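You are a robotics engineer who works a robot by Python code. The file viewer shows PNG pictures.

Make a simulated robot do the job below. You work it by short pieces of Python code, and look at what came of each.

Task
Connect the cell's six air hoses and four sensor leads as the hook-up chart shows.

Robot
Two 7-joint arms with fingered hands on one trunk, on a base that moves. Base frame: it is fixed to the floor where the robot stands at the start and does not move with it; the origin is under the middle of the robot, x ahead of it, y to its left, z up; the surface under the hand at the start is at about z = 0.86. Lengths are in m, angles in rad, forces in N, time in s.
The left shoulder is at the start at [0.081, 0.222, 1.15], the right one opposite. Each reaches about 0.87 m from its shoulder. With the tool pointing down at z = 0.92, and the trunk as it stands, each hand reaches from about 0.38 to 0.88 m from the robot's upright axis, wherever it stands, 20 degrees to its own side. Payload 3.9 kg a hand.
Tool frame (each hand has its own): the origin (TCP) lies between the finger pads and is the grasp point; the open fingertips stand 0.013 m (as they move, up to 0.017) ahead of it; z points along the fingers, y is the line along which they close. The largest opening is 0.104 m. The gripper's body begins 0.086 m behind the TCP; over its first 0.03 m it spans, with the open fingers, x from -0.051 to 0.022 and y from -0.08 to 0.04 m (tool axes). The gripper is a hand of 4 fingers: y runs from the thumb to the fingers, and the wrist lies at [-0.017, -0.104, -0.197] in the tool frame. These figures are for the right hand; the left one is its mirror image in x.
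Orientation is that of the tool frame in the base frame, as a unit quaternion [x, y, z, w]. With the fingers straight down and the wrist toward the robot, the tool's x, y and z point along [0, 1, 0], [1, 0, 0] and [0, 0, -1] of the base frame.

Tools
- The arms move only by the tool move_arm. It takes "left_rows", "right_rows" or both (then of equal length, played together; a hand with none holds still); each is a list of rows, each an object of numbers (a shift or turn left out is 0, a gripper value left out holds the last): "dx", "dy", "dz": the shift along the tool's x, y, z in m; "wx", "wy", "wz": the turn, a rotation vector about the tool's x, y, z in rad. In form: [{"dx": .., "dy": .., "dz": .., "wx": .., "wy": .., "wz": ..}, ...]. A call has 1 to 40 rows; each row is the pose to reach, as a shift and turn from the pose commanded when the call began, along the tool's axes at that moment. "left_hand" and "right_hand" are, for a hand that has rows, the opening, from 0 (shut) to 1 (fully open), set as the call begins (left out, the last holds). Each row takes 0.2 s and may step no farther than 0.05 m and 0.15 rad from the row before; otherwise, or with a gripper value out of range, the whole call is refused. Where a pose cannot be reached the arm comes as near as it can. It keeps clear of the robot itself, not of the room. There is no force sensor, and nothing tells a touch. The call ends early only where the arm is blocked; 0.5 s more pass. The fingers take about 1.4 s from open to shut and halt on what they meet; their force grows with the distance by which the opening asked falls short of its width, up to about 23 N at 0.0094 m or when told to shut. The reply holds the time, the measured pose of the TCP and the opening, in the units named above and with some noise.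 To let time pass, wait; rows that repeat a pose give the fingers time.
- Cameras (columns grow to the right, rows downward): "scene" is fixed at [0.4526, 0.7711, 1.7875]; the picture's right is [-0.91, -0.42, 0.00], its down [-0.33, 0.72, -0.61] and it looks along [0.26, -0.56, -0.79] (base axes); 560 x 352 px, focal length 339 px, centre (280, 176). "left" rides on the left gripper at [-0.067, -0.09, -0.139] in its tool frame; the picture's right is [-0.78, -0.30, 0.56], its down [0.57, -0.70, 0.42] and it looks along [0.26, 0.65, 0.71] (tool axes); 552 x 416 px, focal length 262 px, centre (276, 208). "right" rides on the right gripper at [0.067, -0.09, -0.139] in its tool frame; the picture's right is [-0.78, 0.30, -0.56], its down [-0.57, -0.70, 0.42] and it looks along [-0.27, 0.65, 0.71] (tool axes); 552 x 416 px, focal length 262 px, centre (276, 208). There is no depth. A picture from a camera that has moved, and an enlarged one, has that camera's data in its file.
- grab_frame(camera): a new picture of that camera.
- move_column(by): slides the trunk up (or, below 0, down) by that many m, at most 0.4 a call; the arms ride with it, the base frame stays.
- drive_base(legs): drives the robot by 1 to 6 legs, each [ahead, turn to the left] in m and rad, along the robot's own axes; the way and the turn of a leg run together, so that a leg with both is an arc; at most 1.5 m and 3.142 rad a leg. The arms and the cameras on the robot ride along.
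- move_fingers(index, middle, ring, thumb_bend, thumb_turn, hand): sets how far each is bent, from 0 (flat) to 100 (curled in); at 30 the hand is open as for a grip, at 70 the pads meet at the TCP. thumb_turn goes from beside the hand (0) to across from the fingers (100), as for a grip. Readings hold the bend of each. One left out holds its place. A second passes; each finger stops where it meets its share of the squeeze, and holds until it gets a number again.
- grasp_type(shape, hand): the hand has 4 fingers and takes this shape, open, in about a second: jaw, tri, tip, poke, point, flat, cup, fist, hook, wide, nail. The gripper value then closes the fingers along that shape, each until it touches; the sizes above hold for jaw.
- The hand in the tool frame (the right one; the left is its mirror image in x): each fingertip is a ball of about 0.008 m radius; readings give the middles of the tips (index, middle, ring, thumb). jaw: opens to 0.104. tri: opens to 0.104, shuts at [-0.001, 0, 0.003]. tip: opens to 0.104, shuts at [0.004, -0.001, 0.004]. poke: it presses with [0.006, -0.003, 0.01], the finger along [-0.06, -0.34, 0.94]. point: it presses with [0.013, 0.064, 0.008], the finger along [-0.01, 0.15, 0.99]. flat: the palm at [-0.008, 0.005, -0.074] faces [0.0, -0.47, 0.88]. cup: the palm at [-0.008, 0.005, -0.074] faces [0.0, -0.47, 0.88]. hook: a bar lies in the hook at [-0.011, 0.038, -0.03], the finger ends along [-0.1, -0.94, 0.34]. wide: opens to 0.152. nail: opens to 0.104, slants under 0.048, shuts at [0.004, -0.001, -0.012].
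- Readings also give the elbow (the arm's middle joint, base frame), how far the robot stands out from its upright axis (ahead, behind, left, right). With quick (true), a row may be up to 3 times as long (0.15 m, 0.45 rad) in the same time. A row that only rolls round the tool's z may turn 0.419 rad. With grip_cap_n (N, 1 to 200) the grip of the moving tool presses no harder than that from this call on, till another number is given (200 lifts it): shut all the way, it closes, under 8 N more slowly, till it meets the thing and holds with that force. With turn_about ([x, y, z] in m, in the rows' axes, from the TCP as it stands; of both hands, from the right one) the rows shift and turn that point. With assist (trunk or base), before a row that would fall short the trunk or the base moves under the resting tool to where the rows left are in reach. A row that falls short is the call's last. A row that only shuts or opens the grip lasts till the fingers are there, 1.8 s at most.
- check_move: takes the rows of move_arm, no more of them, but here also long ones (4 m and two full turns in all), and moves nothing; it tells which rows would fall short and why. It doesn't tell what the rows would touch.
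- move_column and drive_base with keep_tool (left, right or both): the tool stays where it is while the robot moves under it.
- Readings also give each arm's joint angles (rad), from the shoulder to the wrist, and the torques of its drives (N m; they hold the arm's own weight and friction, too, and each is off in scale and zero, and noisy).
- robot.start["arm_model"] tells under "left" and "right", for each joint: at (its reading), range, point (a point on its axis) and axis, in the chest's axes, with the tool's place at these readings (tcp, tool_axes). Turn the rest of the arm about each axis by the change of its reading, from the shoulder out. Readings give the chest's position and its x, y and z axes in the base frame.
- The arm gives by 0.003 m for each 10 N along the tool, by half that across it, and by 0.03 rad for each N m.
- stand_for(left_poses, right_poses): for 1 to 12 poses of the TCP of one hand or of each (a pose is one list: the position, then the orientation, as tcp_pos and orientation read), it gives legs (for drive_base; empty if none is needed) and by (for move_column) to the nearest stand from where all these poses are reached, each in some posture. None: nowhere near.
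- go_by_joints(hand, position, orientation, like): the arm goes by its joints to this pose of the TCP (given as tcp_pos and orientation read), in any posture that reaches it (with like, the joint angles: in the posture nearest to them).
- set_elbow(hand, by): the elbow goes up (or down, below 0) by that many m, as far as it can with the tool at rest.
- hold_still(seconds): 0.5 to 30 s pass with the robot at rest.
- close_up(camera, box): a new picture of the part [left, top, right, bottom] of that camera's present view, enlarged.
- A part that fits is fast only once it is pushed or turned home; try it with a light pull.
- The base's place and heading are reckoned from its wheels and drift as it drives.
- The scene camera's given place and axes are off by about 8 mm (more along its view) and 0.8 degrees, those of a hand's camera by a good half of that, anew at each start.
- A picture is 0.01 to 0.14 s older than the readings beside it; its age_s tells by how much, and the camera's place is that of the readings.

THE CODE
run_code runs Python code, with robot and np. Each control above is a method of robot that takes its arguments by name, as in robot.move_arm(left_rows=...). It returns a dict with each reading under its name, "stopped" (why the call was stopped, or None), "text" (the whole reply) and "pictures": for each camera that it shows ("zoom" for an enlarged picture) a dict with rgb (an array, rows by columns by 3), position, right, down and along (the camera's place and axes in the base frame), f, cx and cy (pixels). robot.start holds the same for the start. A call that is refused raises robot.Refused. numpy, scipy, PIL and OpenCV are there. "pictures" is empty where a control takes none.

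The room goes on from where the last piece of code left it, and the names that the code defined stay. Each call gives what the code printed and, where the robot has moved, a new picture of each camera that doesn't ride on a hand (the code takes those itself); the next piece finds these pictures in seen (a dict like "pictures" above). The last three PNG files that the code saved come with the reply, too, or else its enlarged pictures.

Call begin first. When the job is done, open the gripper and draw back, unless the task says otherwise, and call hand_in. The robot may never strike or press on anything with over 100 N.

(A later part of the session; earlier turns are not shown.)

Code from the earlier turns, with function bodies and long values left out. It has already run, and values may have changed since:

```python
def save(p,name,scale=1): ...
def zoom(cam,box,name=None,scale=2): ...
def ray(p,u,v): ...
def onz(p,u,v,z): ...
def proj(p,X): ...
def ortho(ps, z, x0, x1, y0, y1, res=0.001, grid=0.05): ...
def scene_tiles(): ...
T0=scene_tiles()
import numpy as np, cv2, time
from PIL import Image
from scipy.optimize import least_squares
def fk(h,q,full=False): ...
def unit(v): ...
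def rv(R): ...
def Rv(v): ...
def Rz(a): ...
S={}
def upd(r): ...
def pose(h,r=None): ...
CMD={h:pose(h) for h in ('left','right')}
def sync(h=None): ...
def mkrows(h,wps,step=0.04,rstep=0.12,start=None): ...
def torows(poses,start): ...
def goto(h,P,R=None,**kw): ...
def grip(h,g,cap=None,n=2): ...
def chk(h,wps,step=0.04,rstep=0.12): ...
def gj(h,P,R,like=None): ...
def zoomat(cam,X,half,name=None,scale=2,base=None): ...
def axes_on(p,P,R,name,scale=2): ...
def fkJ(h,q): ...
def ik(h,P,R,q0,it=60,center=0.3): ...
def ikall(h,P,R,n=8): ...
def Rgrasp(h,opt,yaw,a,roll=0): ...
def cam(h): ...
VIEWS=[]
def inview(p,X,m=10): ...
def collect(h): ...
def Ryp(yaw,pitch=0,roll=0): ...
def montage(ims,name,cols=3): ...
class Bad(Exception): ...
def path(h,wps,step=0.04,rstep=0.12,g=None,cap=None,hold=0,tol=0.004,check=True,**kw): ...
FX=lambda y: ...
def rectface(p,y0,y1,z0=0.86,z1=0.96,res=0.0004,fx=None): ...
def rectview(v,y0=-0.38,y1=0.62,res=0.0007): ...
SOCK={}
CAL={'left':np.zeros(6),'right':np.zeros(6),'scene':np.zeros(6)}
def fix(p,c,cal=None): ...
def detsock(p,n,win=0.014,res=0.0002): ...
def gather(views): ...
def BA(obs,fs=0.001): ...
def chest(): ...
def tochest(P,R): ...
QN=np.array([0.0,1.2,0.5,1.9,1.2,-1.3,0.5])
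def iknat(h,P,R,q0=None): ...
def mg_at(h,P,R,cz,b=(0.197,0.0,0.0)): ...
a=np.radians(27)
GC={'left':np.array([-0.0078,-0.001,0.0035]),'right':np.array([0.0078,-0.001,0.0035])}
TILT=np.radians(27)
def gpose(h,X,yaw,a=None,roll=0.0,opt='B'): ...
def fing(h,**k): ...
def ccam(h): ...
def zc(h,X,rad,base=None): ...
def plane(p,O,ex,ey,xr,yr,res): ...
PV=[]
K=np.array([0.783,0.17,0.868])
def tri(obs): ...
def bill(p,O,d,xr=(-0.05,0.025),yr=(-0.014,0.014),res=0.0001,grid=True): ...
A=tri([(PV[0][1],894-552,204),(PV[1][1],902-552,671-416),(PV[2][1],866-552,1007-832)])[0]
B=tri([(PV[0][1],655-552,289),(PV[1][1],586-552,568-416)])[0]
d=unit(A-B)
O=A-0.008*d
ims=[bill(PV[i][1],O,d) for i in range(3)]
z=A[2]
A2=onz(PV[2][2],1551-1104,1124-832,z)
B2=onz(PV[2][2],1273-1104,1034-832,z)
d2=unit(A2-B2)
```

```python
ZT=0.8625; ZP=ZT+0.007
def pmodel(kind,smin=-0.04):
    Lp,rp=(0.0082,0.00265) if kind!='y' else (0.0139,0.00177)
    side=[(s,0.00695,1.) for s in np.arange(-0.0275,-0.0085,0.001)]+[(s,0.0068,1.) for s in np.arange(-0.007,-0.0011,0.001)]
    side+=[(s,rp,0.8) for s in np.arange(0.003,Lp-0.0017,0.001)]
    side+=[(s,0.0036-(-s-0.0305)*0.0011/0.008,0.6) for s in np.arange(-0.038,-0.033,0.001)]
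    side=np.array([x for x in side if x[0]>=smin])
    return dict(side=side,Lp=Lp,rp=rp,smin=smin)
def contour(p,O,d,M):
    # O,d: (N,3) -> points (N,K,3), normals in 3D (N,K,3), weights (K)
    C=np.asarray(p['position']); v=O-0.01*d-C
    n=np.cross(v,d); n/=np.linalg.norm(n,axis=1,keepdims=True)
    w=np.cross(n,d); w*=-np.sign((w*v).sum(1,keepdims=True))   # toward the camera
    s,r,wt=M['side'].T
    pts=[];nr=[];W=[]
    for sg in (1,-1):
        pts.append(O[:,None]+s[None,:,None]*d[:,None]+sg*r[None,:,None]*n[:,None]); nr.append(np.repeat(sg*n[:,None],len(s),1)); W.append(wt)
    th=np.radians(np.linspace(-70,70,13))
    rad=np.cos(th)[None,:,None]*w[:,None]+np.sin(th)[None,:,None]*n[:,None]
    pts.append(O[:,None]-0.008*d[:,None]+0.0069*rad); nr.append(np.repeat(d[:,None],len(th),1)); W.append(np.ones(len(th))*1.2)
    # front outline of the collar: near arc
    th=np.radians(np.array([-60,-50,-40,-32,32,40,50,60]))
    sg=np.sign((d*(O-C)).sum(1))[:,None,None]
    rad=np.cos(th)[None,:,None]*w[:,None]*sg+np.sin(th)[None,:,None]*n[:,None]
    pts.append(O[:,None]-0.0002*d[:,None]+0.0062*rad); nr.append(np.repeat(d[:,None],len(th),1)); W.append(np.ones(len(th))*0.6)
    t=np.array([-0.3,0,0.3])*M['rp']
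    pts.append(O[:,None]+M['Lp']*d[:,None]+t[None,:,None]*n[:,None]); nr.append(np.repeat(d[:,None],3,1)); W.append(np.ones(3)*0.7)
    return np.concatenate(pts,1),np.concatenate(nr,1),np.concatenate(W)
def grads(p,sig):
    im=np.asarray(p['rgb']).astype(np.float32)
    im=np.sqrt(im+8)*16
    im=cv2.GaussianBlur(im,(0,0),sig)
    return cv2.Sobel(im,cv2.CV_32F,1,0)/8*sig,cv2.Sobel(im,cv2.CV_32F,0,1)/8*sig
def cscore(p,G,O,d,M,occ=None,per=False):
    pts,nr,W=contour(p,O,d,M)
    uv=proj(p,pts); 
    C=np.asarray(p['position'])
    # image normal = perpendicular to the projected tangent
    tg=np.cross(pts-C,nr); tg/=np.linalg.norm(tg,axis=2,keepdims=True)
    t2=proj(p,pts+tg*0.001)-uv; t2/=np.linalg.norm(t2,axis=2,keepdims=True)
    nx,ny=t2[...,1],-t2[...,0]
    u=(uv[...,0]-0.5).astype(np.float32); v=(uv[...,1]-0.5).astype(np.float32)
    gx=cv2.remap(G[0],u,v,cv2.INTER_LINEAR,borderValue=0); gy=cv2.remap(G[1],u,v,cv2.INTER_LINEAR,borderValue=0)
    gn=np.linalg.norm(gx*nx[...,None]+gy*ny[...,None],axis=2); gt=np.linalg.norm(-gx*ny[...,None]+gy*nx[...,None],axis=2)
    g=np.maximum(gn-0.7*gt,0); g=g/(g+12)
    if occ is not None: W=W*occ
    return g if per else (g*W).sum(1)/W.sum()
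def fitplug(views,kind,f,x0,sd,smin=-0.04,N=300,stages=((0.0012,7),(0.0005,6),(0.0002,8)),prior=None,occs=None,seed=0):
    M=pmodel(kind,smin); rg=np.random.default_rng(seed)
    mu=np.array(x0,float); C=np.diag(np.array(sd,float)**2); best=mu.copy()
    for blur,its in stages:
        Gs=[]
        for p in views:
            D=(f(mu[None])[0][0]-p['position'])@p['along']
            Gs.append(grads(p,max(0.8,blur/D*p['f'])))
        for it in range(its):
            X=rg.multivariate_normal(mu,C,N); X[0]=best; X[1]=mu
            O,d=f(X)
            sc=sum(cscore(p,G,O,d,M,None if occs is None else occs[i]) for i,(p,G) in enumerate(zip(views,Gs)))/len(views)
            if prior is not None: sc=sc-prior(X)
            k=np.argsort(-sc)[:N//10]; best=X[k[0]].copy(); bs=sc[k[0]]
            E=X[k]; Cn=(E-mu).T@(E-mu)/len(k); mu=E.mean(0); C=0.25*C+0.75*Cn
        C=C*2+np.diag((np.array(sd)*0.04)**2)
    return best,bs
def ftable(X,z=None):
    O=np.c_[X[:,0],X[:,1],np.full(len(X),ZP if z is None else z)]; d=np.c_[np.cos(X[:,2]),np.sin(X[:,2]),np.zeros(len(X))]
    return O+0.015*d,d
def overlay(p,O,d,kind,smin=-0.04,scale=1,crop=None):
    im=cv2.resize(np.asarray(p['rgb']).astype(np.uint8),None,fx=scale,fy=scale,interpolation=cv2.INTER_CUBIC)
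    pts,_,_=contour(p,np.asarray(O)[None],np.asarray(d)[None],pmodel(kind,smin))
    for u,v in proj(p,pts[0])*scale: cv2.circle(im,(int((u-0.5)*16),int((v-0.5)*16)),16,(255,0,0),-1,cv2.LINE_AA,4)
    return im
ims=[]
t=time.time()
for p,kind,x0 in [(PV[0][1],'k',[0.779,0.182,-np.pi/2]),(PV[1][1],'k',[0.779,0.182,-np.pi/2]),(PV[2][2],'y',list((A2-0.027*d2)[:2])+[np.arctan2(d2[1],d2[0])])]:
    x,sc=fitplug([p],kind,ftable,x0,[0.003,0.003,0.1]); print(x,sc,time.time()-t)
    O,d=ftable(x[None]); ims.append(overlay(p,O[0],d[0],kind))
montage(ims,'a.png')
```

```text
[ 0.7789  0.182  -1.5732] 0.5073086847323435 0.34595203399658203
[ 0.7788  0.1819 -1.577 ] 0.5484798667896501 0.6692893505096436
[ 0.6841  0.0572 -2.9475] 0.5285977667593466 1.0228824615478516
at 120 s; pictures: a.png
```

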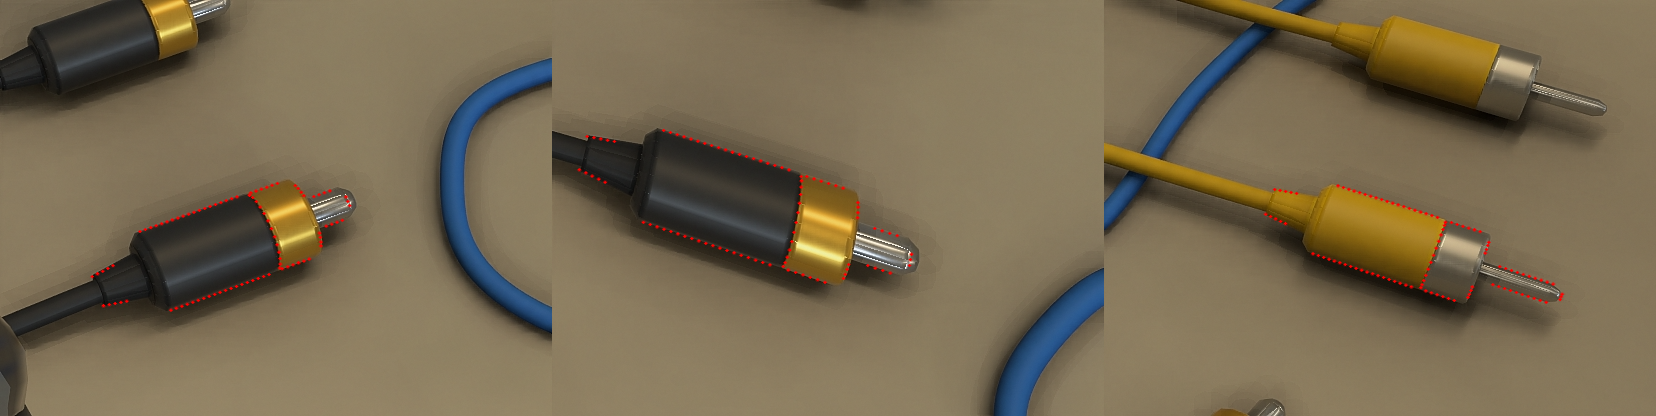

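```python
_pm=pmodel
def pmodel(kind,smin=-0.04):
    M=_pm(kind,smin)
    if kind!='y': M['Lp']=0.009
    return M
PL0={'K1a':('k',0.795,0.18,-90),'K1b':('k',0.843,0.18,-90),'Y1a':('y',0.745,0.466,86),'Y1b':('y',0.687,0.466,84),'B1a':('b',0.62,0.469,120),'B1b':('b',0.575,0.459,115),
'B2a':('b',0.699,0.122,-93),'B2b':('b',0.637,0.136,-82),'Y2a':('y',0.558,0.362,90),'Y2b':('y',0.511,0.361,90),'Y3a':('y',0.698,0.053,-170),'Y3b':('y',0.707,0.006,-172),
'Y4a':('y',0.851,-0.21,-88),'Y4b':('y',0.803,-0.21,-89),'B3a':('b',0.778,-0.135,-98),'B3b':('b',0.73,-0.13,-95),'K2a':('k',0.63,-0.007,88),'K2b':('k',0.581,-0.008,90),'K3a':('k',0.681,-0.35,-72),'K3b':('k',0.635,-0.365,-65)}
SO={}
for n,(k,x,y,ps) in PL0.items():
    X=np.array([x,y,0.866])
    ts=[t for t in T0 if inview(t,X,22)]
    if not ts: print(n,'none'); continue
    t=max(ts,key=lambda t:t['f'])
    xs,sc=fitplug([t],k,lambda X:ftable(X,0.866),[x,y,np.radians(ps)],[0.002,0.002,0.08],N=200)
    SO[n]=(t,proj(t,[xs[0],xs[1],0.866]),xs,sc)
LV=[v[0] for v in PV]+[fix(v['p'],'left') for v in VIEWS if v['h']=='left']
def handfree(p,X,h='left'):
    u,v=proj(p,X)
    if h=='right': u=552-u
    return inview(p,X,25) and (u>315 or v<120 or (v>345 and u>100))
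PH={}
for n,(t,uv,xs,sc) in SO.items():
    x0=xs+[-0.016,0.004,0]; res=[]
    vs=sorted([p for p in LV if handfree(p,[x0[0],x0[1],ZP])],key=lambda p:np.linalg.norm(p['position']-[x0[0],x0[1],ZP]))[:3]
    for p in vs:
        x,s=fitplug([p],PL0[n][0],ftable,x0,[0.004,0.004,0.05],N=200); res.append(np.r_[x,s])
    print(n,xs,round(sc,2),*[r-np.r_[xs,0] for r in res])
    res=[r for r in res if r[3]>0.3]
    if res: PH[n]=np.median(res,0)
```

```text
K1a [ 0.7951  0.1783 -1.579 ] 0.58 [-0.0162  0.0034  0.0248  0.5709] [-0.0164  0.0033 -0.0026  0.5557] [-0.0161  0.0032  0.0288  0.5729]
K1b [ 0.8434  0.1777 -1.5543] 0.55 [-0.0173  0.004  -0.014   0.5629] [-0.0173  0.0041 -0.0114  0.5156] [-0.0171  0.0038 -0.0156  0.5597]
Y1a [0.7459 0.4672 1.5447] 0.5 [-0.0164  0.0006 -0.0471  0.4639] [-0.0145  0.0017 -0.0442  0.477 ] [-0.0151  0.0018 -0.0392  0.4859]
Y1b [0.6873 0.4657 1.4855] 0.49 [-0.0144  0.0011 -0.0372  0.4915] [-0.0147  0.0004 -0.0185  0.4431]
B1a [0.6216 0.4678 2.0757] 0.57 [-0.0145  0.0003 -0.0374  0.5086] [-0.0128 -0.0036 -0.0133  0.4668]
B1b [0.5762 0.4565 2.005 ] 0.59
B2a [ 0.6989  0.1216 -1.6722] 0.52 [-0.0142  0.0033  0.0179  0.5331] [-0.015   0.0031  0.0374  0.4984] [-0.013   0.0025  0.0378  0.4868]
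B2b [ 0.6371  0.1381 -1.3957] 0.51 [-0.0125  0.0019  0.0114  0.5016] [-0.0127  0.0007  0.0115  0.5151] [-0.014   0.0024 -0.005   0.4691]
Y2a [0.5596 0.3627 1.6305] 0.49 [-0.0145  0.0004 -0.0366  0.5014]
Y2b [0.5118 0.3612 1.6315] 0.49
Y3a [ 0.6975  0.0534 -2.9361] 0.42 [-0.0146  0.0043 -0.0103  0.4448] [-0.0134  0.005  -0.063   0.3814] [-0.0134  0.0035 -0.1081  0.3889]
Y3b [ 0.7081  0.0059 -2.9486] 0.42 [-0.0144  0.005  -0.0092  0.4435] [-0.0134  0.0061 -0.0381  0.3822] [-0.0133  0.0015 -0.0126  0.3824]
Y4a [ 0.8519 -0.2094 -1.5216] 0.43 [-0.0177  0.0081 -0.0141  0.4191] [-0.0151  0.008   0.0872  0.3414] [-0.0182  0.0142 -0.0468  0.3979]
Y4b [ 0.8041 -0.2072 -1.5384] 0.43 [-0.0156  0.0062 -0.0018  0.3846] [-0.0174  0.0132 -0.0502  0.4277] [-0.0148  0.0127 -0.0882  0.3792]
B3a [ 0.7783 -0.1351 -1.7002] 0.48 [-0.0162  0.0059  0.0248  0.5429] [-0.015   0.0052  0.0212  0.4838] [-0.0158  0.0081  0.0209  0.4408]
B3b [ 0.7302 -0.1273 -1.6912] 0.49 [-0.0143  0.0034  0.0407  0.5267] [-0.0134  0.0046 -0.0086  0.4637] [-0.0139  0.0102 -0.0106  0.4562]
K2a [ 0.6296 -0.0084  1.5542] 0.6 [-0.0122  0.003   0.0036  0.5615] [-0.0129  0.0013  0.0062  0.6036] [-0.0134  0.0033  0.008   0.557 ]
K2b [ 0.5807 -0.0074  1.5752] 0.6 [-0.0124  0.0009  0.0113  0.5935] [-0.0128  0.0026  0.0019  0.5527]
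K3a [ 0.6804 -0.3444 -1.3032] 0.55 [-0.0132  0.0085  0.0456  0.5507] [-0.013   0.0103  0.0354  0.514 ]
K3b [ 0.635  -0.3608 -1.1623] 0.55 [-0.0127  0.0071  0.0014  0.5656]
at 120 s; pictures: none, as the robot has not moved
```

```python
def calscene(extra=[]):
    pts=[(SO[n][0],SO[n][1],np.array([PH[n][0],PH[n][1],ZP])) for n in PH]+extra
    def f(c):
        return np.concatenate([(proj(fix(t,'scene',c),X)-uv)/t['f']*1.1 for t,uv,X in pts])
    r=least_squares(lambda c:np.r_[f(c),c*0.03],CAL['scene'],loss='soft_l1',f_scale=0.0007,x_scale=0.01); CAL['scene']=r.x
    return f(r.x).reshape(-1,2)*1000
e=calscene(); print(CAL['scene'],e.std(0))
ex=[]
for n in SOCK:
    for t in VIEWS[-1]['tiles']:
        d=detsock(fix(t,'scene'),n,win=0.006)
        if d: ex.append((t,d[0],SOCK[n])); break
e=calscene(ex); print(len(ex),CAL['scene'],e.std(0)); print(e[-len(ex):].T)
def overview(name='a.png',x0=0.45,x1=1.0,y0=-0.47,y1=0.63,res=0.0008):
    global TS
    TS=[fix(zoom('scene',b),'scene') for b in ([240,65,400,166],[200,120,360,221],[135,180,275,268],[215,180,355,268],[135,250,315,352])]
    o=ortho(TS,ZP,x0,x1,y0,y1,res); Image.fromarray(o).save(name)
overview()
```

```text
[-0.  0.  0. -0.  0. -0.] [2.1663 1.253 ]
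0 [ 0.  0.  0. -0.  0. -0.] [2.1663 1.253 ]
[[12.409  12.5447 13.5914 14.1631 15.1976 11.4446 11.0844 15.1869 10.2177  9.7199 10.5428  7.959  10.5197  9.8422 10.5655 11.0744  7.9407  8.487 ]
 [ 5.6137  6.2428  6.8234  5.9259  3.2807  4.705   3.6566  5.101   4.7814  4.8635  5.7854  7.7689  4.8854  3.9194  3.5832  2.8332  5.0599  3.9279]]
at 120 s; pictures: a.png
```

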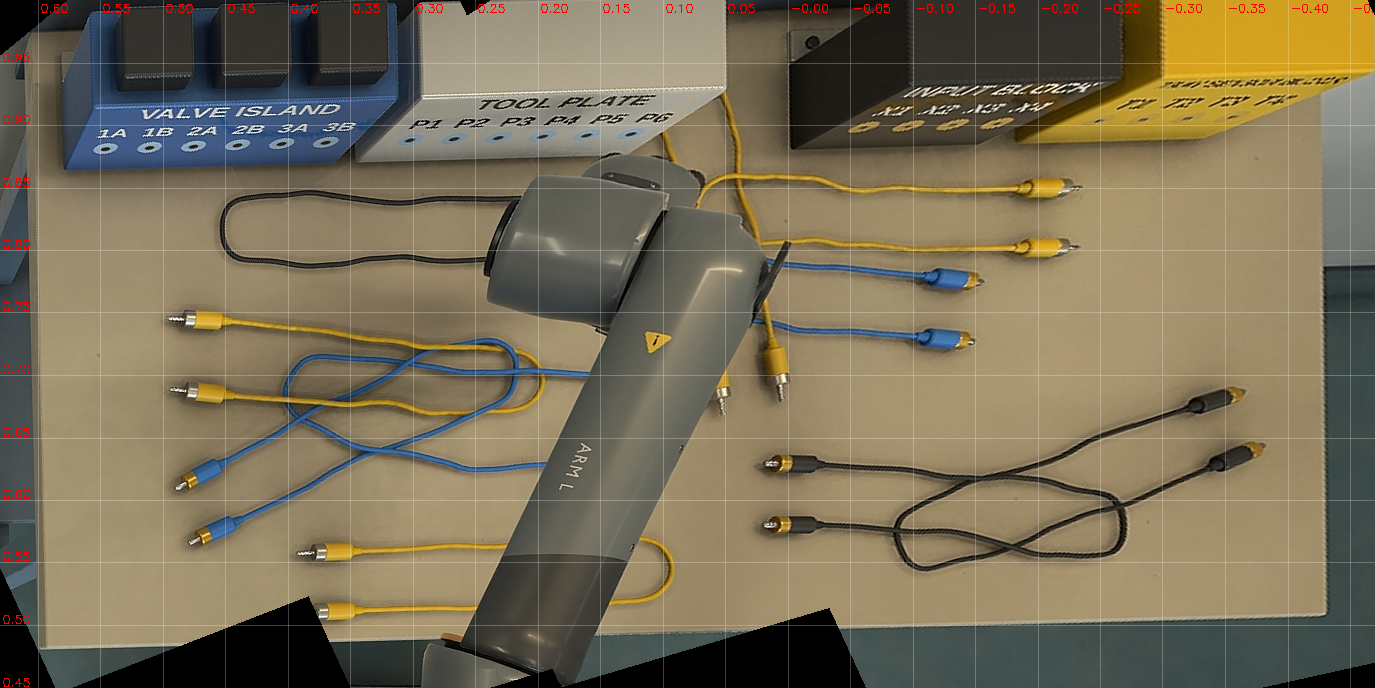

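```python
CAL['scene']=np.zeros(6)
e=calscene(); print(CAL['scene'],e.std(0))
ex=[]
for n in SOCK:
    for t in VIEWS[-1]['tiles']:
        d=detsock(fix(t,'scene'),n,win=0.008)
        if d: ex.append((t,d[0],SOCK[n])); break
e=calscene(ex); print(len(ex),CAL['scene'],e.std(0)); print(e.T.round(1))
```

```text
[ 0.0015 -0.0075 -0.0007 -0.0112  0.0089 -0.0105] [0.7815 0.8146]
15 [ 0.0038 -0.0098 -0.0045 -0.0131  0.0067 -0.0099] [0.6914 0.7261]
[[ 1.3  1.7  0.1  0.   0.1 -0.  -1.1  0.1 -0.8 -0.9  2.1 -0.7  1.3  0.3 -0.5 -0.5 -0.4 -0.  -0.7 -0.5 -0.3 -0.2  0.   0.1  0.1  0.1  0.2  0.3  0.4  0.4 -0.
   0.2  0.1]
 [-0.   0.2 -0.  -0.6 -2.9  0.1 -0.5  0.3  0.3  0.3 -0.1  2.3 -0.3 -0.7 -0.2 -0.4  0.8  0.1  0.7  0.4  0.3  0.2  0.1  0.1  0.1 -0.   0.  -0.1 -0.1 -0.1 -0.2
  -0.3 -0.5]]
at 120 s; pictures: none, as the robot has not moved
```

```python
SG=-0.019
def dirv(ps): return np.array([np.cos(ps),np.sin(ps),0.])
def gcen(h):
    P,R=pose(h); return P+R@GC[h]
def look(h,kind,x0,sd=(0.004,0.004,0.1),z=None):
    p=zc(h,[x0[0],x0[1],ZP],0.04)
    x,sc=fitplug([p],kind,lambda X:ftable(X,z),x0,sd)
    O,d=ftable(x[None],z); return x,sc,overlay(p,O[0],d[0],kind)
h='left'
x0=np.array([0.779,0.182,-np.pi/2])
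print(fing(h,index=60,thumb_bend=61,thumb_turn=94))
goto(h,*gpose(h,np.r_[x0[:2],ZP+0.05]-0.04*dirv(x0[2]),x0[2]))
x,sc,im1=look(h,'k',x0); print(x,sc)
G=np.r_[x[:2],ZP]+(SG+0.015)*dirv(x[2])
goto(h,*gpose(h,G+[0,0,0.03],x[2]))
for dz in [0.008,0.004,0.002]:
    goto(h,*gpose(h,G+[0,0,dz],x[2]),step=0.01); print(dz,(gcen(h)-G)*1000,S['left_joint torques'])
p=ccam(h)
montage([im1,p['rgb'],zc(h,G,0.04,p)['rgb'],zc('scene',G,0.08)['rgb']],'a.png',2)
```

```text
[[-0.0094  0.0213  0.004 ]
 [ 0.0111 -0.007  -0.056 ]
 [ 0.0295 -0.0093 -0.0624]
 [-0.0087 -0.0223  0.0035]]
[ 0.7807  0.1818 -1.5729] 0.5280155377042685
0.008 [1.623  0.0186 7.1449] [10.91, 4.99, 4.29, 7.05, -0.71, 0.74, -0.05]
0.004 [0.5112 1.3198 4.5417] [10.09, 4.49, 3.45, 6.92, -0.72, 0.91, -0.01]
0.002 [0.8112 0.2198 1.9417] [10.35, 5.26, 3.49, 6.5, -0.61, 0.88, -0.1]
at 127 s; pictures: scene, a.png
```

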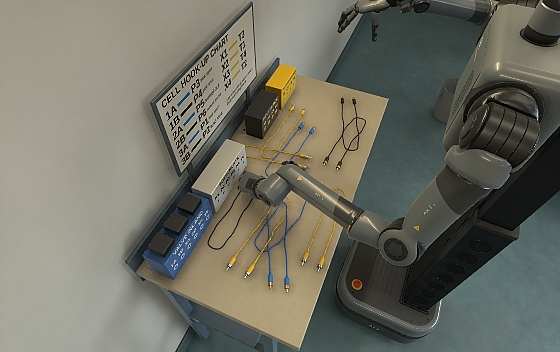

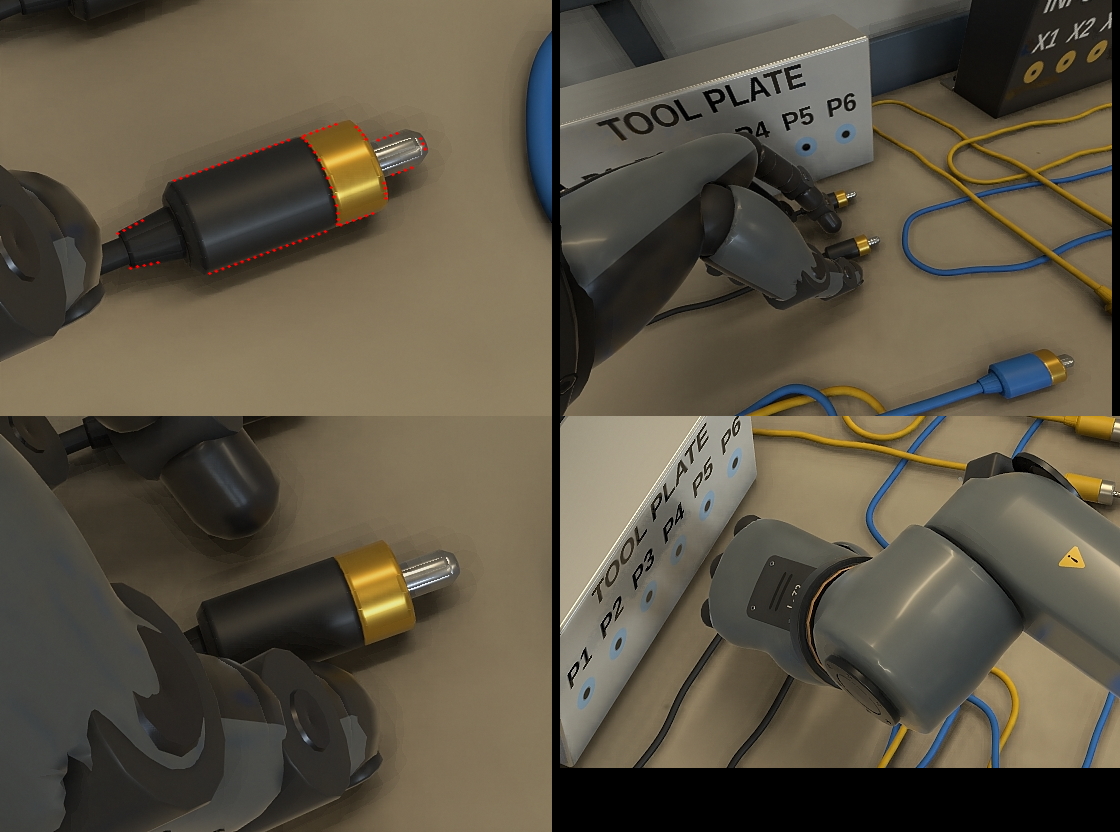

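```python
for dz in [0.001,0.0,-0.001,-0.002]:
    goto(h,*gpose(h,G+[0,0,dz],x[2]),step=0.01,hold=1); f=np.array(S['left_fingertips']); print(dz,(gcen(h)-G)*1000,S['left_joint torques'],f[0],f[3],S['left_bend'])
p=zc(h,G,0.04); xx,sc,im=look(h,'k',x,(0.001,0.001,0.03)); print(xx,sc)
montage([im],'a.png',1)
```

```text
0.001 [0.7208 0.5195 1.658 ] [10.04, 4.94, 3.08, 6.38, -0.6, 0.57, -0.03] [-0.0094  0.0213  0.004 ] [-0.0087 -0.0223  0.0035] [60.0, 100.0, 100.0, 61.0, 95.0]
0.0 [-0.0814 -0.5808  0.9476] [9.33, 5.07, 3.14, 5.36, -0.73, 0.36, -0.13] [-0.0094  0.0213  0.004 ] [-0.0087 -0.0223  0.0035] [60.0, 100.0, 100.0, 60.0, 95.0]
-0.001 [2.2305 0.719  0.4686] [7.76, 4.72, 2.37, 4.9, -0.87, 0.2, -0.17] [-0.008   0.0201  0.0042] [-0.007  -0.0253  0.0021] [60.0, 100.0, 100.0, 53.0, 96.0]
-0.002 [ 0.5186  2.1192 -0.1524] [7.71, 4.73, 2.21, 5.23, -0.63, 0.32, -0.17] [-0.009   0.0205  0.0042] [-0.0073 -0.0245  0.0014] [60.0, 100.0, 100.0, 55.0, 95.0]
[ 0.78    0.1816 -1.5766] 0.540725163919548
at 131 s; pictures: scene, a.png
```

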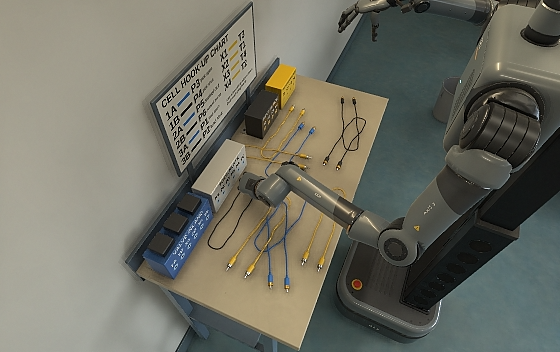

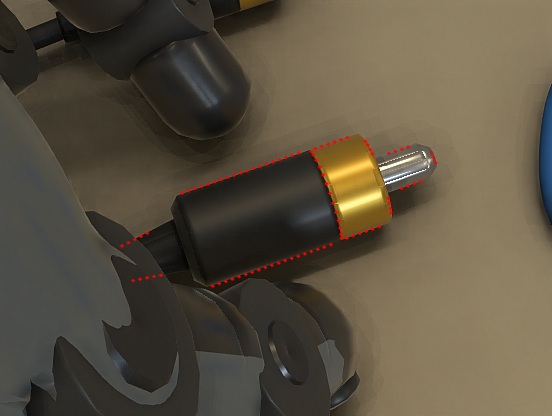

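```python
goto(h,*gpose(h,G+[0,0,0.0015],x[2]),step=0.01,hold=1); print((gcen(h)-G)*1000)
print(fing(h,index=61,thumb_bend=62,thumb_turn=94))
print(fing(h,index=76,thumb_bend=76),S['left_bend'],S['left_gripper_width'])
upd(robot.hold_still(seconds=0.6)); print(S['left_fingertips'],S['left_bend'],S['left_gripper_width'])
i1=zc(h,G,0.04)['rgb']
goto(h,*gpose(h,G+[0,0,0.03],x[2]),step=0.008); print(S['left_fingertips'],S['left_bend'],S['left_gripper_width'])
p=zc(h,gcen(h),0.04)
montage([i1,p['rgb']],'a.png',2)
```

```text
[-0.7695  0.9177  1.9451]
[[-0.0082  0.0197  0.0046]
 [ 0.0111 -0.007  -0.056 ]
 [ 0.0295 -0.0093 -0.0624]
 [-0.0087 -0.0284  0.0037]]
[[-0.009   0.0279  0.0071]
 [ 0.0111 -0.007  -0.056 ]
 [ 0.0295 -0.0093 -0.0624]
 [-0.0151  0.0089 -0.0036]] [52.0, 100.0, 100.0, 79.0, 92.0] 0.0077
[[-0.0089, 0.0273, 0.0072], [0.0111, -0.007, -0.056], [0.0295, -0.0093, -0.0624], [-0.019, 0.0087, -0.0051]] [53.0, 100.0, 100.0, 79.0, 88.0] 0.0082
[[-0.009, 0.0256, 0.0059], [0.0111, -0.007, -0.056], [0.0295, -0.0093, -0.0624], [-0.0201, 0.0098, -0.0054]] [54.0, 100.0, 100.0, 80.0, 87.0] 0.0076
at 136 s; pictures: scene, a.png
```

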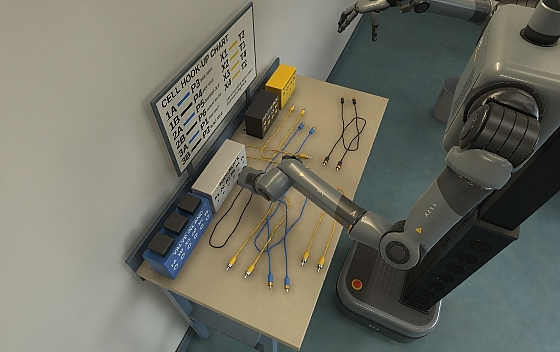

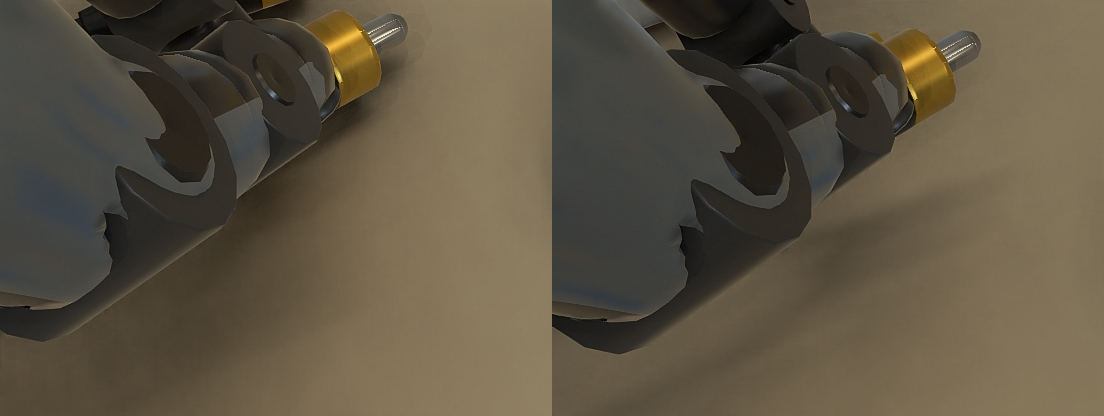

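```python
i0=ccam(h)['rgb']
goto(h,*gpose(h,G+[0,0,0.003],x[2]),step=0.008)
print(fing(h,index=50,thumb_bend=62,thumb_turn=95))
i1=ccam(h)['rgb']
goto(h,*gpose(h,G+[0,0.03,0.05],x[2]),step=0.02)
upd(robot.grasp_type(shape='tip',hand=h)); grip(h,0.27,n=5); print(S['left_fingertips'],S['left_bend'])
p=ccam(h)
montage([i0,i1,p['rgb'],ortho([p],ZP,0.72,0.88,0.1,0.3,0.0004)],'a.png',2)
```

```text
[[-0.01    0.0344  0.0046]
 [ 0.0111 -0.007  -0.056 ]
 [ 0.0295 -0.0093 -0.0624]
 [-0.006  -0.0199  0.0036]]
[[-0.0087, 0.0214, 0.0045], [0.0116, -0.0039, -0.046], [0.0295, -0.0067, -0.0534], [-0.0002, -0.0235, 0.003]] [60.0, 93.0, 95.0, 60.0, 100.0]
at 145 s; pictures: scene, a.png
```

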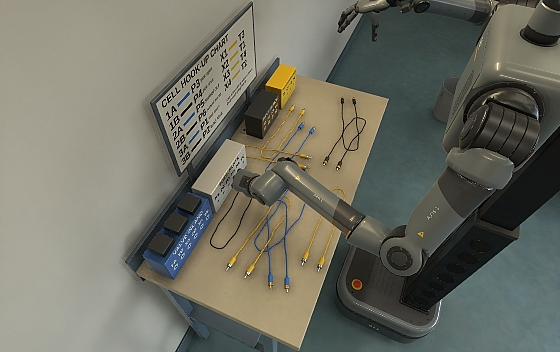

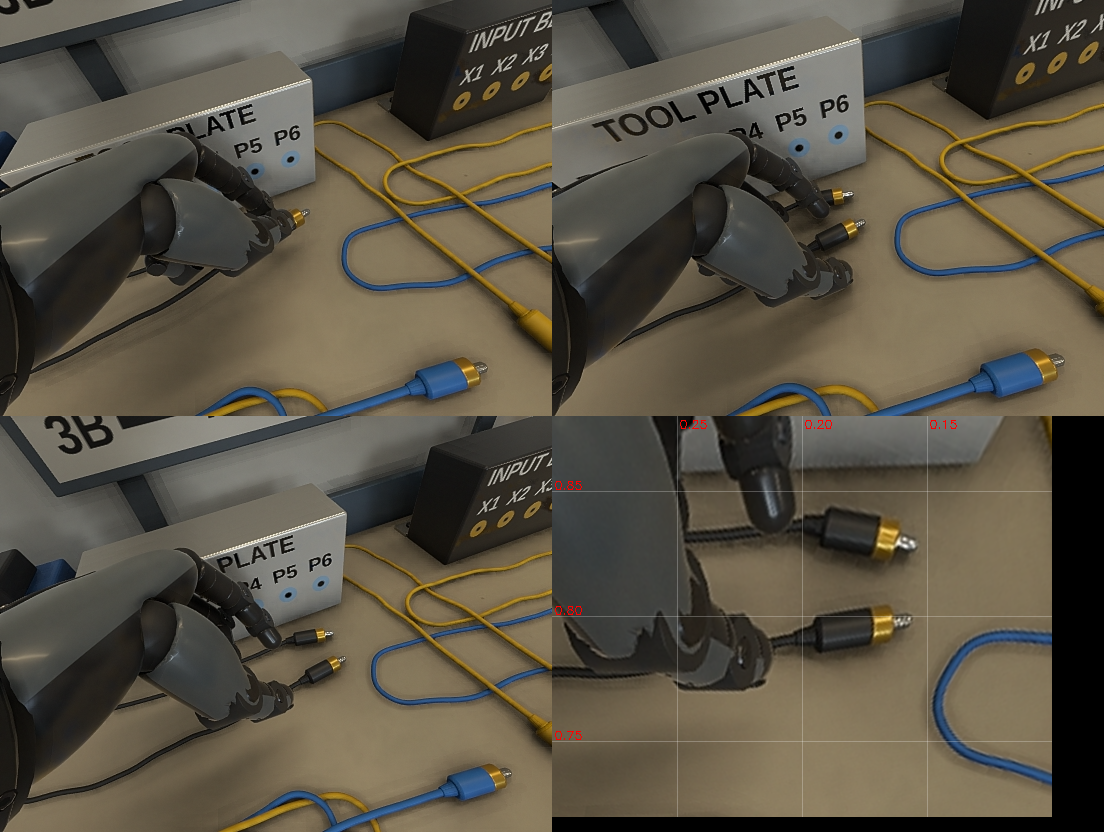

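```python
GC={'left':np.array([-0.004,-0.0005,0.0035]),'right':np.array([0.004,-0.0005,0.0035])}
SKEW=np.radians(13)
def gpose(h,X,yaw,a=None,roll=0.0,skew=None):
    sk=(SKEW if skew is None else skew)*(1 if h=='left' else -1)
    R=Rz(yaw)@Rv([roll,0,0])@Rz(sk)@Rgrasp(h,'B',0,TILT if a is None else a,0)
    return np.asarray(X,float)-R@GC[h],R
P,R=gpose(h,[0,0,0],0); print(R@(np.array([-0.008,0.015,0.004])-GC[h]),R@(np.array([0,-0.016,0.0027])-GC[h]))
x,sc,im1=look(h,'k',[0.795,0.18,-1.5]); print(x,sc)
G=np.r_[x[:2],ZP]+(SG+0.015)*dirv(x[2])
grip(h,0.23,n=3)
goto(h,*gpose(h,G+[0,0,0.025],x[2],roll=np.radians(4)))
goto(h,*gpose(h,G+[0,0,0.002],x[2],roll=np.radians(4)),step=0.008); print((gcen(h)-G)*1000,S['left_fingertips'])
ims=[im1,zc(h,G,0.04)['rgb']]
for cap in [5,12,200]:
    grip(h,0.0,cap=cap,n=4); print(cap,S['left_fingertips'],S['left_bend'],S['left_gripper_width'])
    ims.append(zc(h,G,0.04)['rgb'])
goto(h,*gpose(h,G+[0,0,0.03],x[2]),step=0.008); print(S['left_fingertips'],S['left_bend'],S['left_gripper_width'])
ims.append(zc(h,gcen(h),0.04)['rgb'])
montage(ims,'a.png',3)
```

```text
[0.0002 0.016  0.0014] [-0.0003 -0.016  -0.0011]
[ 0.7947  0.1805 -1.4145] 0.5439256541566335
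[-1.3631  2.3386  4.035 ] [[-0.0087, 0.0189, 0.0037], [0.0116, -0.0039, -0.046], [0.0298, -0.0067, -0.0543], [-0.0003, -0.0192, 0.0028]]
5 [[-0.0079, 0.0107, 0.0048], [0.011, -0.0035, -0.0528], [0.0304, -0.0069, -0.0605], [-0.0006, -0.011, 0.0031]] [67.0, 97.0, 100.0, 69.0, 100.0] 0.0041
12 [[-0.0084, 0.0101, 0.0039], [0.0107, -0.0032, -0.0527], [0.0297, -0.0059, -0.0584], [-0.0006, -0.011, 0.0031]] [69.0, 97.0, 99.0, 69.0, 100.0] 0.0056
200 [[-0.0084, 0.0101, 0.0039], [0.0107, -0.0035, -0.0498], [0.0305, -0.0073, -0.0581], [-0.0006, -0.011, 0.0031]] [69.0, 96.0, 97.0, 68.0, 100.0] 0.0057
[[-0.0071, 0.0038, 0.0043], [0.0101, -0.0025, -0.0457], [0.0306, -0.0073, -0.054], [0.0002, -0.006, 0.0031]] [70.0, 93.0, 95.0, 70.0, 100.0] 0.0
at 154 s; pictures: scene, a.png
```

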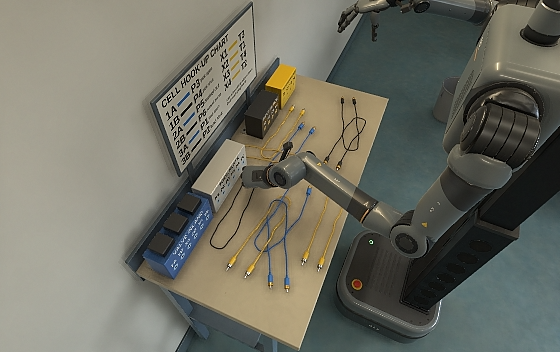

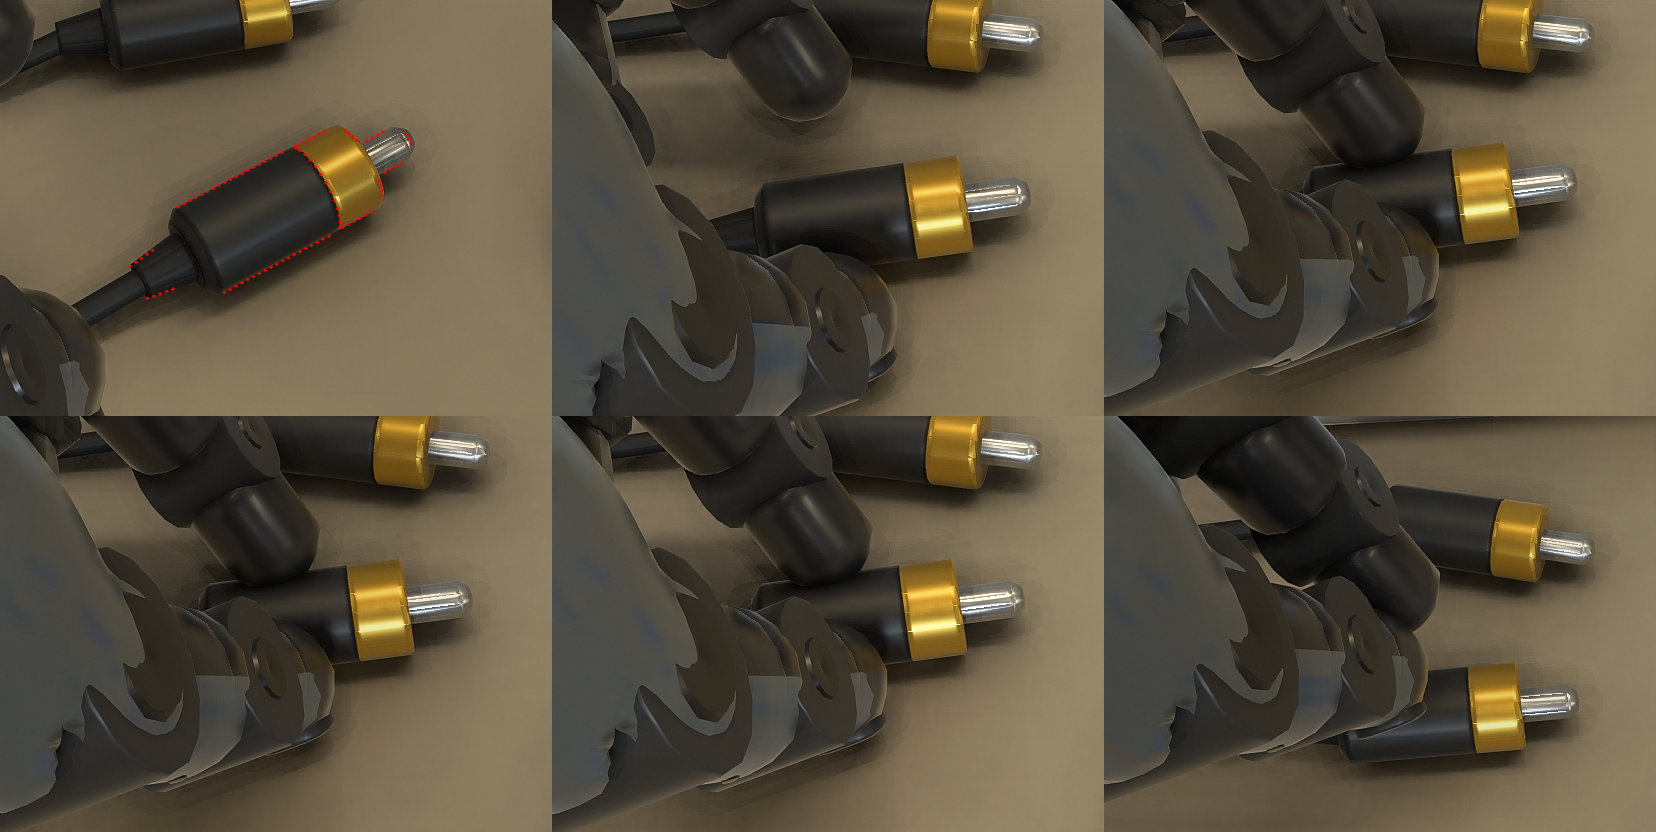

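```python
def tipsw(h):
    P,R=pose(h); return P+np.array(S[h+'_fingertips'])@R.T
def drawtips(p,h,im=None,idx=(0,3),scale=1):
    im=np.asarray(p['rgb']).astype(np.uint8).copy() if im is None else im
    for X in tipsw(h)[list(idx)]:
        u,v=proj(p,X)*scale; r=0.008/((X-p['position'])@p['along'])*p['f']*scale
        cv2.circle(im,(int(u),int(v)),int(r),(0,255,0),1,cv2.LINE_AA); cv2.circle(im,(int(u),int(v)),1,(0,255,0),-1)
    return im
grip(h,0.15,n=4)
goto(h,*gpose(h,G+[-0.05,0,0.06],np.radians(-10)))
p=zc(h,gcen(h),0.04); ps=zc('scene',gcen(h),0.06)
montage([drawtips(p,h),drawtips(ps,h,idx=(0,1,2,3))],'a.png',2)
print(S['left_fingertips'])
E=[]
for i in range(6):
    goto(h,CMD[h][0],CMD[h][1]); E.append(np.r_[(pose(h)[0]-CMD[h][0])*1000,rv(CMD[h][1].T@pose(h)[1])*1000])
print(np.array(E))
```

```text
[[-0.0082, 0.0144, 0.0045], [0.0101, -0.0025, -0.0457], [0.0306, -0.0073, -0.054], [0.0001, -0.0175, 0.0027]]
[[ 0.068  -0.4387  0.0974 -0.4742 -1.2262 -3.0671]
 [-0.632  -0.5387  0.0974 -0.0076 -1.2384 -1.1233]
 [-0.632  -0.6387  0.0974 -0.0076 -1.2384 -1.1233]
 [-0.732  -0.5387 -0.0026 -0.0076 -1.2384 -1.1233]
 [-0.632  -0.5387 -0.0026 -0.0076 -1.2384 -1.1233]
 [-0.632  -0.5387  0.0974 -0.0076 -1.2384 -1.1233]]
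at 160 s; pictures: scene, a.png
```

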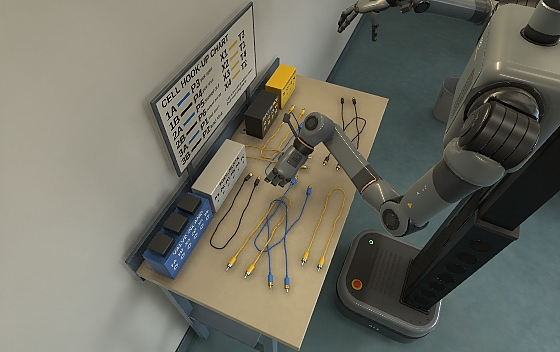

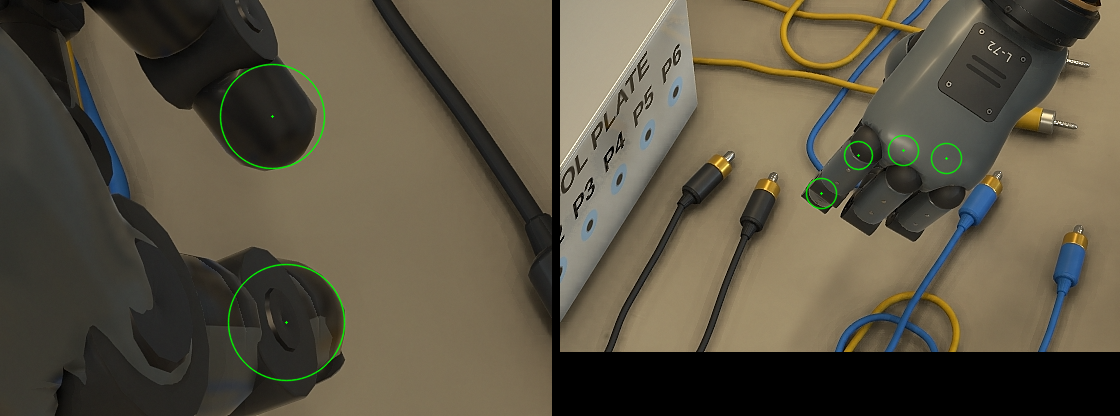

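```python
def settle(h,P,R,tol=0.0004,n=5,gain=0.8,verbose=False,maxoff=0.004):
    P=np.asarray(P,float)
    for i in range(n):
        p,r=pose(h); e=P-p
        if verbose: print('   settle',e*1000,rv(R@r.T)*1000)
        if np.linalg.norm(e)<tol: break
        Pn=CMD[h][0]+gain*e
        o=Pn-P
        if np.linalg.norm(o)>maxoff: Pn=P+o*maxoff/np.linalg.norm(o)
        goto(h,Pn,R,check=False,tol=0.008)
    return (P-pose(h)[0])
P0,R0=CMD[h]; E=[]
for ax in [2,1,0]:
    for k in [-1,-2,-3,-4,-3,-2,-1,0]:
        dd=np.zeros(3); dd[ax]=0.0005*k
        goto(h,P0+dd,R0,check=False); E.append(np.r_[dd*1000,(pose(h)[0]-P0)*1000,rv(pose(h)[1]@R0.T)*1000,(np.array(S['chest position']))])
print(np.array(E).round(4))
print(S['clock'])
```

```text
[[ 0.      0.     -0.5     0.068   1.1613 -1.1026 -0.4377 -1.2631  1.0043  0.1958  0.0012  1.3602]
 [ 0.      0.     -1.      0.068   1.0613 -1.0026 -0.4377 -1.2631  1.0043  0.1959  0.0012  1.3602]
 [ 0.      0.     -1.5    -1.932   0.0613 -2.0026 -0.4377 -1.2631  1.0043  0.1959  0.0012  1.3602]
 [ 0.      0.     -2.     -2.032   0.2613 -2.0026 -0.4377 -1.2631  1.0043  0.1959  0.0012  1.3602]
 [ 0.      0.     -1.5    -2.032   0.2613 -2.0026 -0.4377 -1.2631  1.0043  0.1959  0.0012  1.3602]
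 [ 0.      0.     -1.     -2.032   0.2613 -2.0026 -0.4377 -1.2631  1.0043  0.1959  0.0012  1.3602]
 [ 0.      0.     -0.5     0.368   0.4613 -2.1026 -0.4377 -1.2631  1.0043  0.1958  0.0012  1.3602]
 [ 0.      0.      0.      0.068  -0.0387 -0.0026 -0.4377 -1.2631  1.0043  0.1958  0.0013  1.3602]
 [ 0.     -0.5     0.      0.168  -0.1387 -0.0026 -0.4377 -1.2631  1.0043  0.1959  0.0012  1.3602]
 [ 0.     -1.      0.     -0.932  -1.6387  0.2974 -0.4377 -1.2631  1.0043  0.1958  0.0011  1.3602]
 [ 0.     -1.5     0.     -0.732  -1.1387  0.0974 -0.4377 -1.2631  1.0043  0.1959  0.0013  1.3602]
 [ 0.     -2.      0.      1.168  -1.8387 -1.0026 -0.4377 -1.2631  1.0043  0.1959  0.0013  1.3602]
 [ 0.     -1.5     0.      0.668  -1.5387 -0.3026 -0.4377 -1.2631  1.0043  0.1958  0.0012  1.3602]
 [ 0.     -1.      0.      0.568  -1.0387  0.9974 -0.4377 -1.2631  1.0043  0.1959  0.0011  1.3602]
 [ 0.     -0.5     0.      0.368  -0.8387  0.8974 -0.4377 -1.2631  1.0043  0.1958  0.0012  1.3602]
 [ 0.      0.      0.     -1.032   1.1613 -0.7026 -0.4377 -1.2631  1.0043  0.1958  0.0012  1.3602]
 [-0.5     0.      0.      0.468  -0.8387  0.8974 -0.4377 -1.2631  1.0043  0.1959  0.0012  1.3602]
 [-1.      0.      0.     -1.132  -0.3387  0.6974 -0.4377 -1.2631  1.0043  0.1959  0.0012  1.3602]
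 [-1.5     0.      0.     -1.632  -1.0387  0.2974 -0.4377 -1.2631  1.0043  0.1959  0.0012  1.3602]
 [-2.      0.      0.     -1.732  -0.9387  0.2974 -0.4377 -1.2631  1.0043  0.1958  0.0012  1.3602]
 [-1.5     0.      0.     -0.832  -0.2387 -0.4026 -0.4377 -1.2631  1.0043  0.1958  0.0012  1.3602]
 [-1.      0.      0.     -0.732  -0.3387 -0.3026 -0.4377 -1.2631  1.0043  0.1959  0.0012  1.3602]
 [-0.5     0.      0.     -0.732  -0.4387 -0.2026 -0.4377 -1.2631  1.0043  0.1958  0.0012  1.3602]
 [ 0.      0.      0.     -0.832  -0.4387 -0.3026 -0.4377 -1.2631  1.0043  0.1958  0.0012  1.3602]]
170.1
at 170 s; pictures: scene
```

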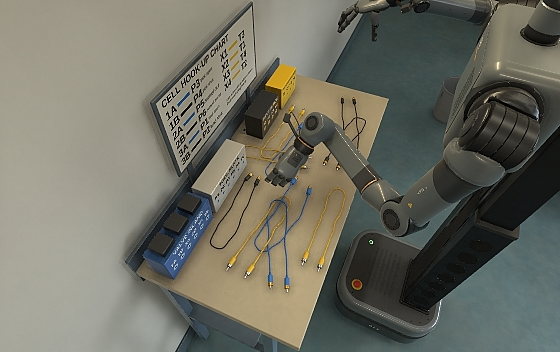

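```python
def socks_in(h,names,p=None,rad=0.06,group=3):
    p=p or ccam(h); out={}
    for i in range(0,len(names),group):
        ns=names[i:i+group]; X=np.mean([SOCK[n] for n in ns],0)
        t=zc(h,X,rad,p)
        for n in ns:
            d=detsock(t,n,win=0.010)
            if d: out[n]=(t,d[0])
    return out
def camshift(obs):
    # translation of the camera that puts the seen holes on the known sockets
    A=np.zeros((3,3)); b=np.zeros(3)
    for n,(t,uv) in obs.items():
        o,d=ray(t,*uv); M=np.eye(3)-np.outer(d,d); A+=M; b+=M@(SOCK[n]-o)
    return np.linalg.solve(A,b)
P0,R0=gpose(h,[0.75,0.3,0.93],np.radians(-40)); goto(h,P0,R0)
E=[]
for dd in [[0,0,0],[0,0,-.5],[0,0,-1],[0,0,-1.5],[0,0,-1],[0,0,-.5],[0,0,0],[0,.5,0],[0,1,0],[0,.5,0],[0,0,0],[.5,0,0],[1,0,0],[3,0,0],[0,0,0]]:
    goto(h,P0+np.array(dd)/1000,R0,check=False)
    ob=socks_in(h,['P1','P2','P3','P4','P5','P6']); sh=camshift(ob)
    E.append(np.r_[dd,(pose(h)[0]-P0)*1000,(pose(h)[0]+sh-P0)*1000,len(ob)])
print(np.array(E).round(2))
save(cam(h),'a.png')
```

```text
Traceback (most recent call last):
  File "code32", line 20, in <module>
    goto(h,P0+np.array(dd)/1000,R0,check=False)
    ~~~~^^^^^^^^^^^^^^^^^^^^^^^^^^^^^^^^^^^^^^^
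  File "code6", line 40, in goto
    def goto(h,P,R=None,**kw): return path(h,[(P,R)],**kw)
                                      ~~~~^^^^^^^^^^^^^^^^
  File "code14", line 21, in path
    sync(h); raise Bad('%s off %s %.3f stopped=%s | %s'%(h,e,er,r['stopped'],r['text'][:200]))
             ^^^^^^^^^^^^^^^^^^^^^^^^^^^^^^^^^^^^^^^^^^^^^^^^^^^^^^^^^^^^^^^^^^^^^^^^^^^^^^^^^
Bad: left off [ 0.0002  0.0048 -0.0015] 0.004 stopped=None | clock: 172.0
left_tcp_pos: [0.7458, 0.3076, 0.9298]
left_orientation: [0.227, 0.946, -0.056, 0.226]
left_gripper_width: 0.0162
left_shape: tip
left_bend: [65.0, 93.0, 95.0, 63.0, 100.0]
left_fingertip
at 172 s; pictures: scene
```

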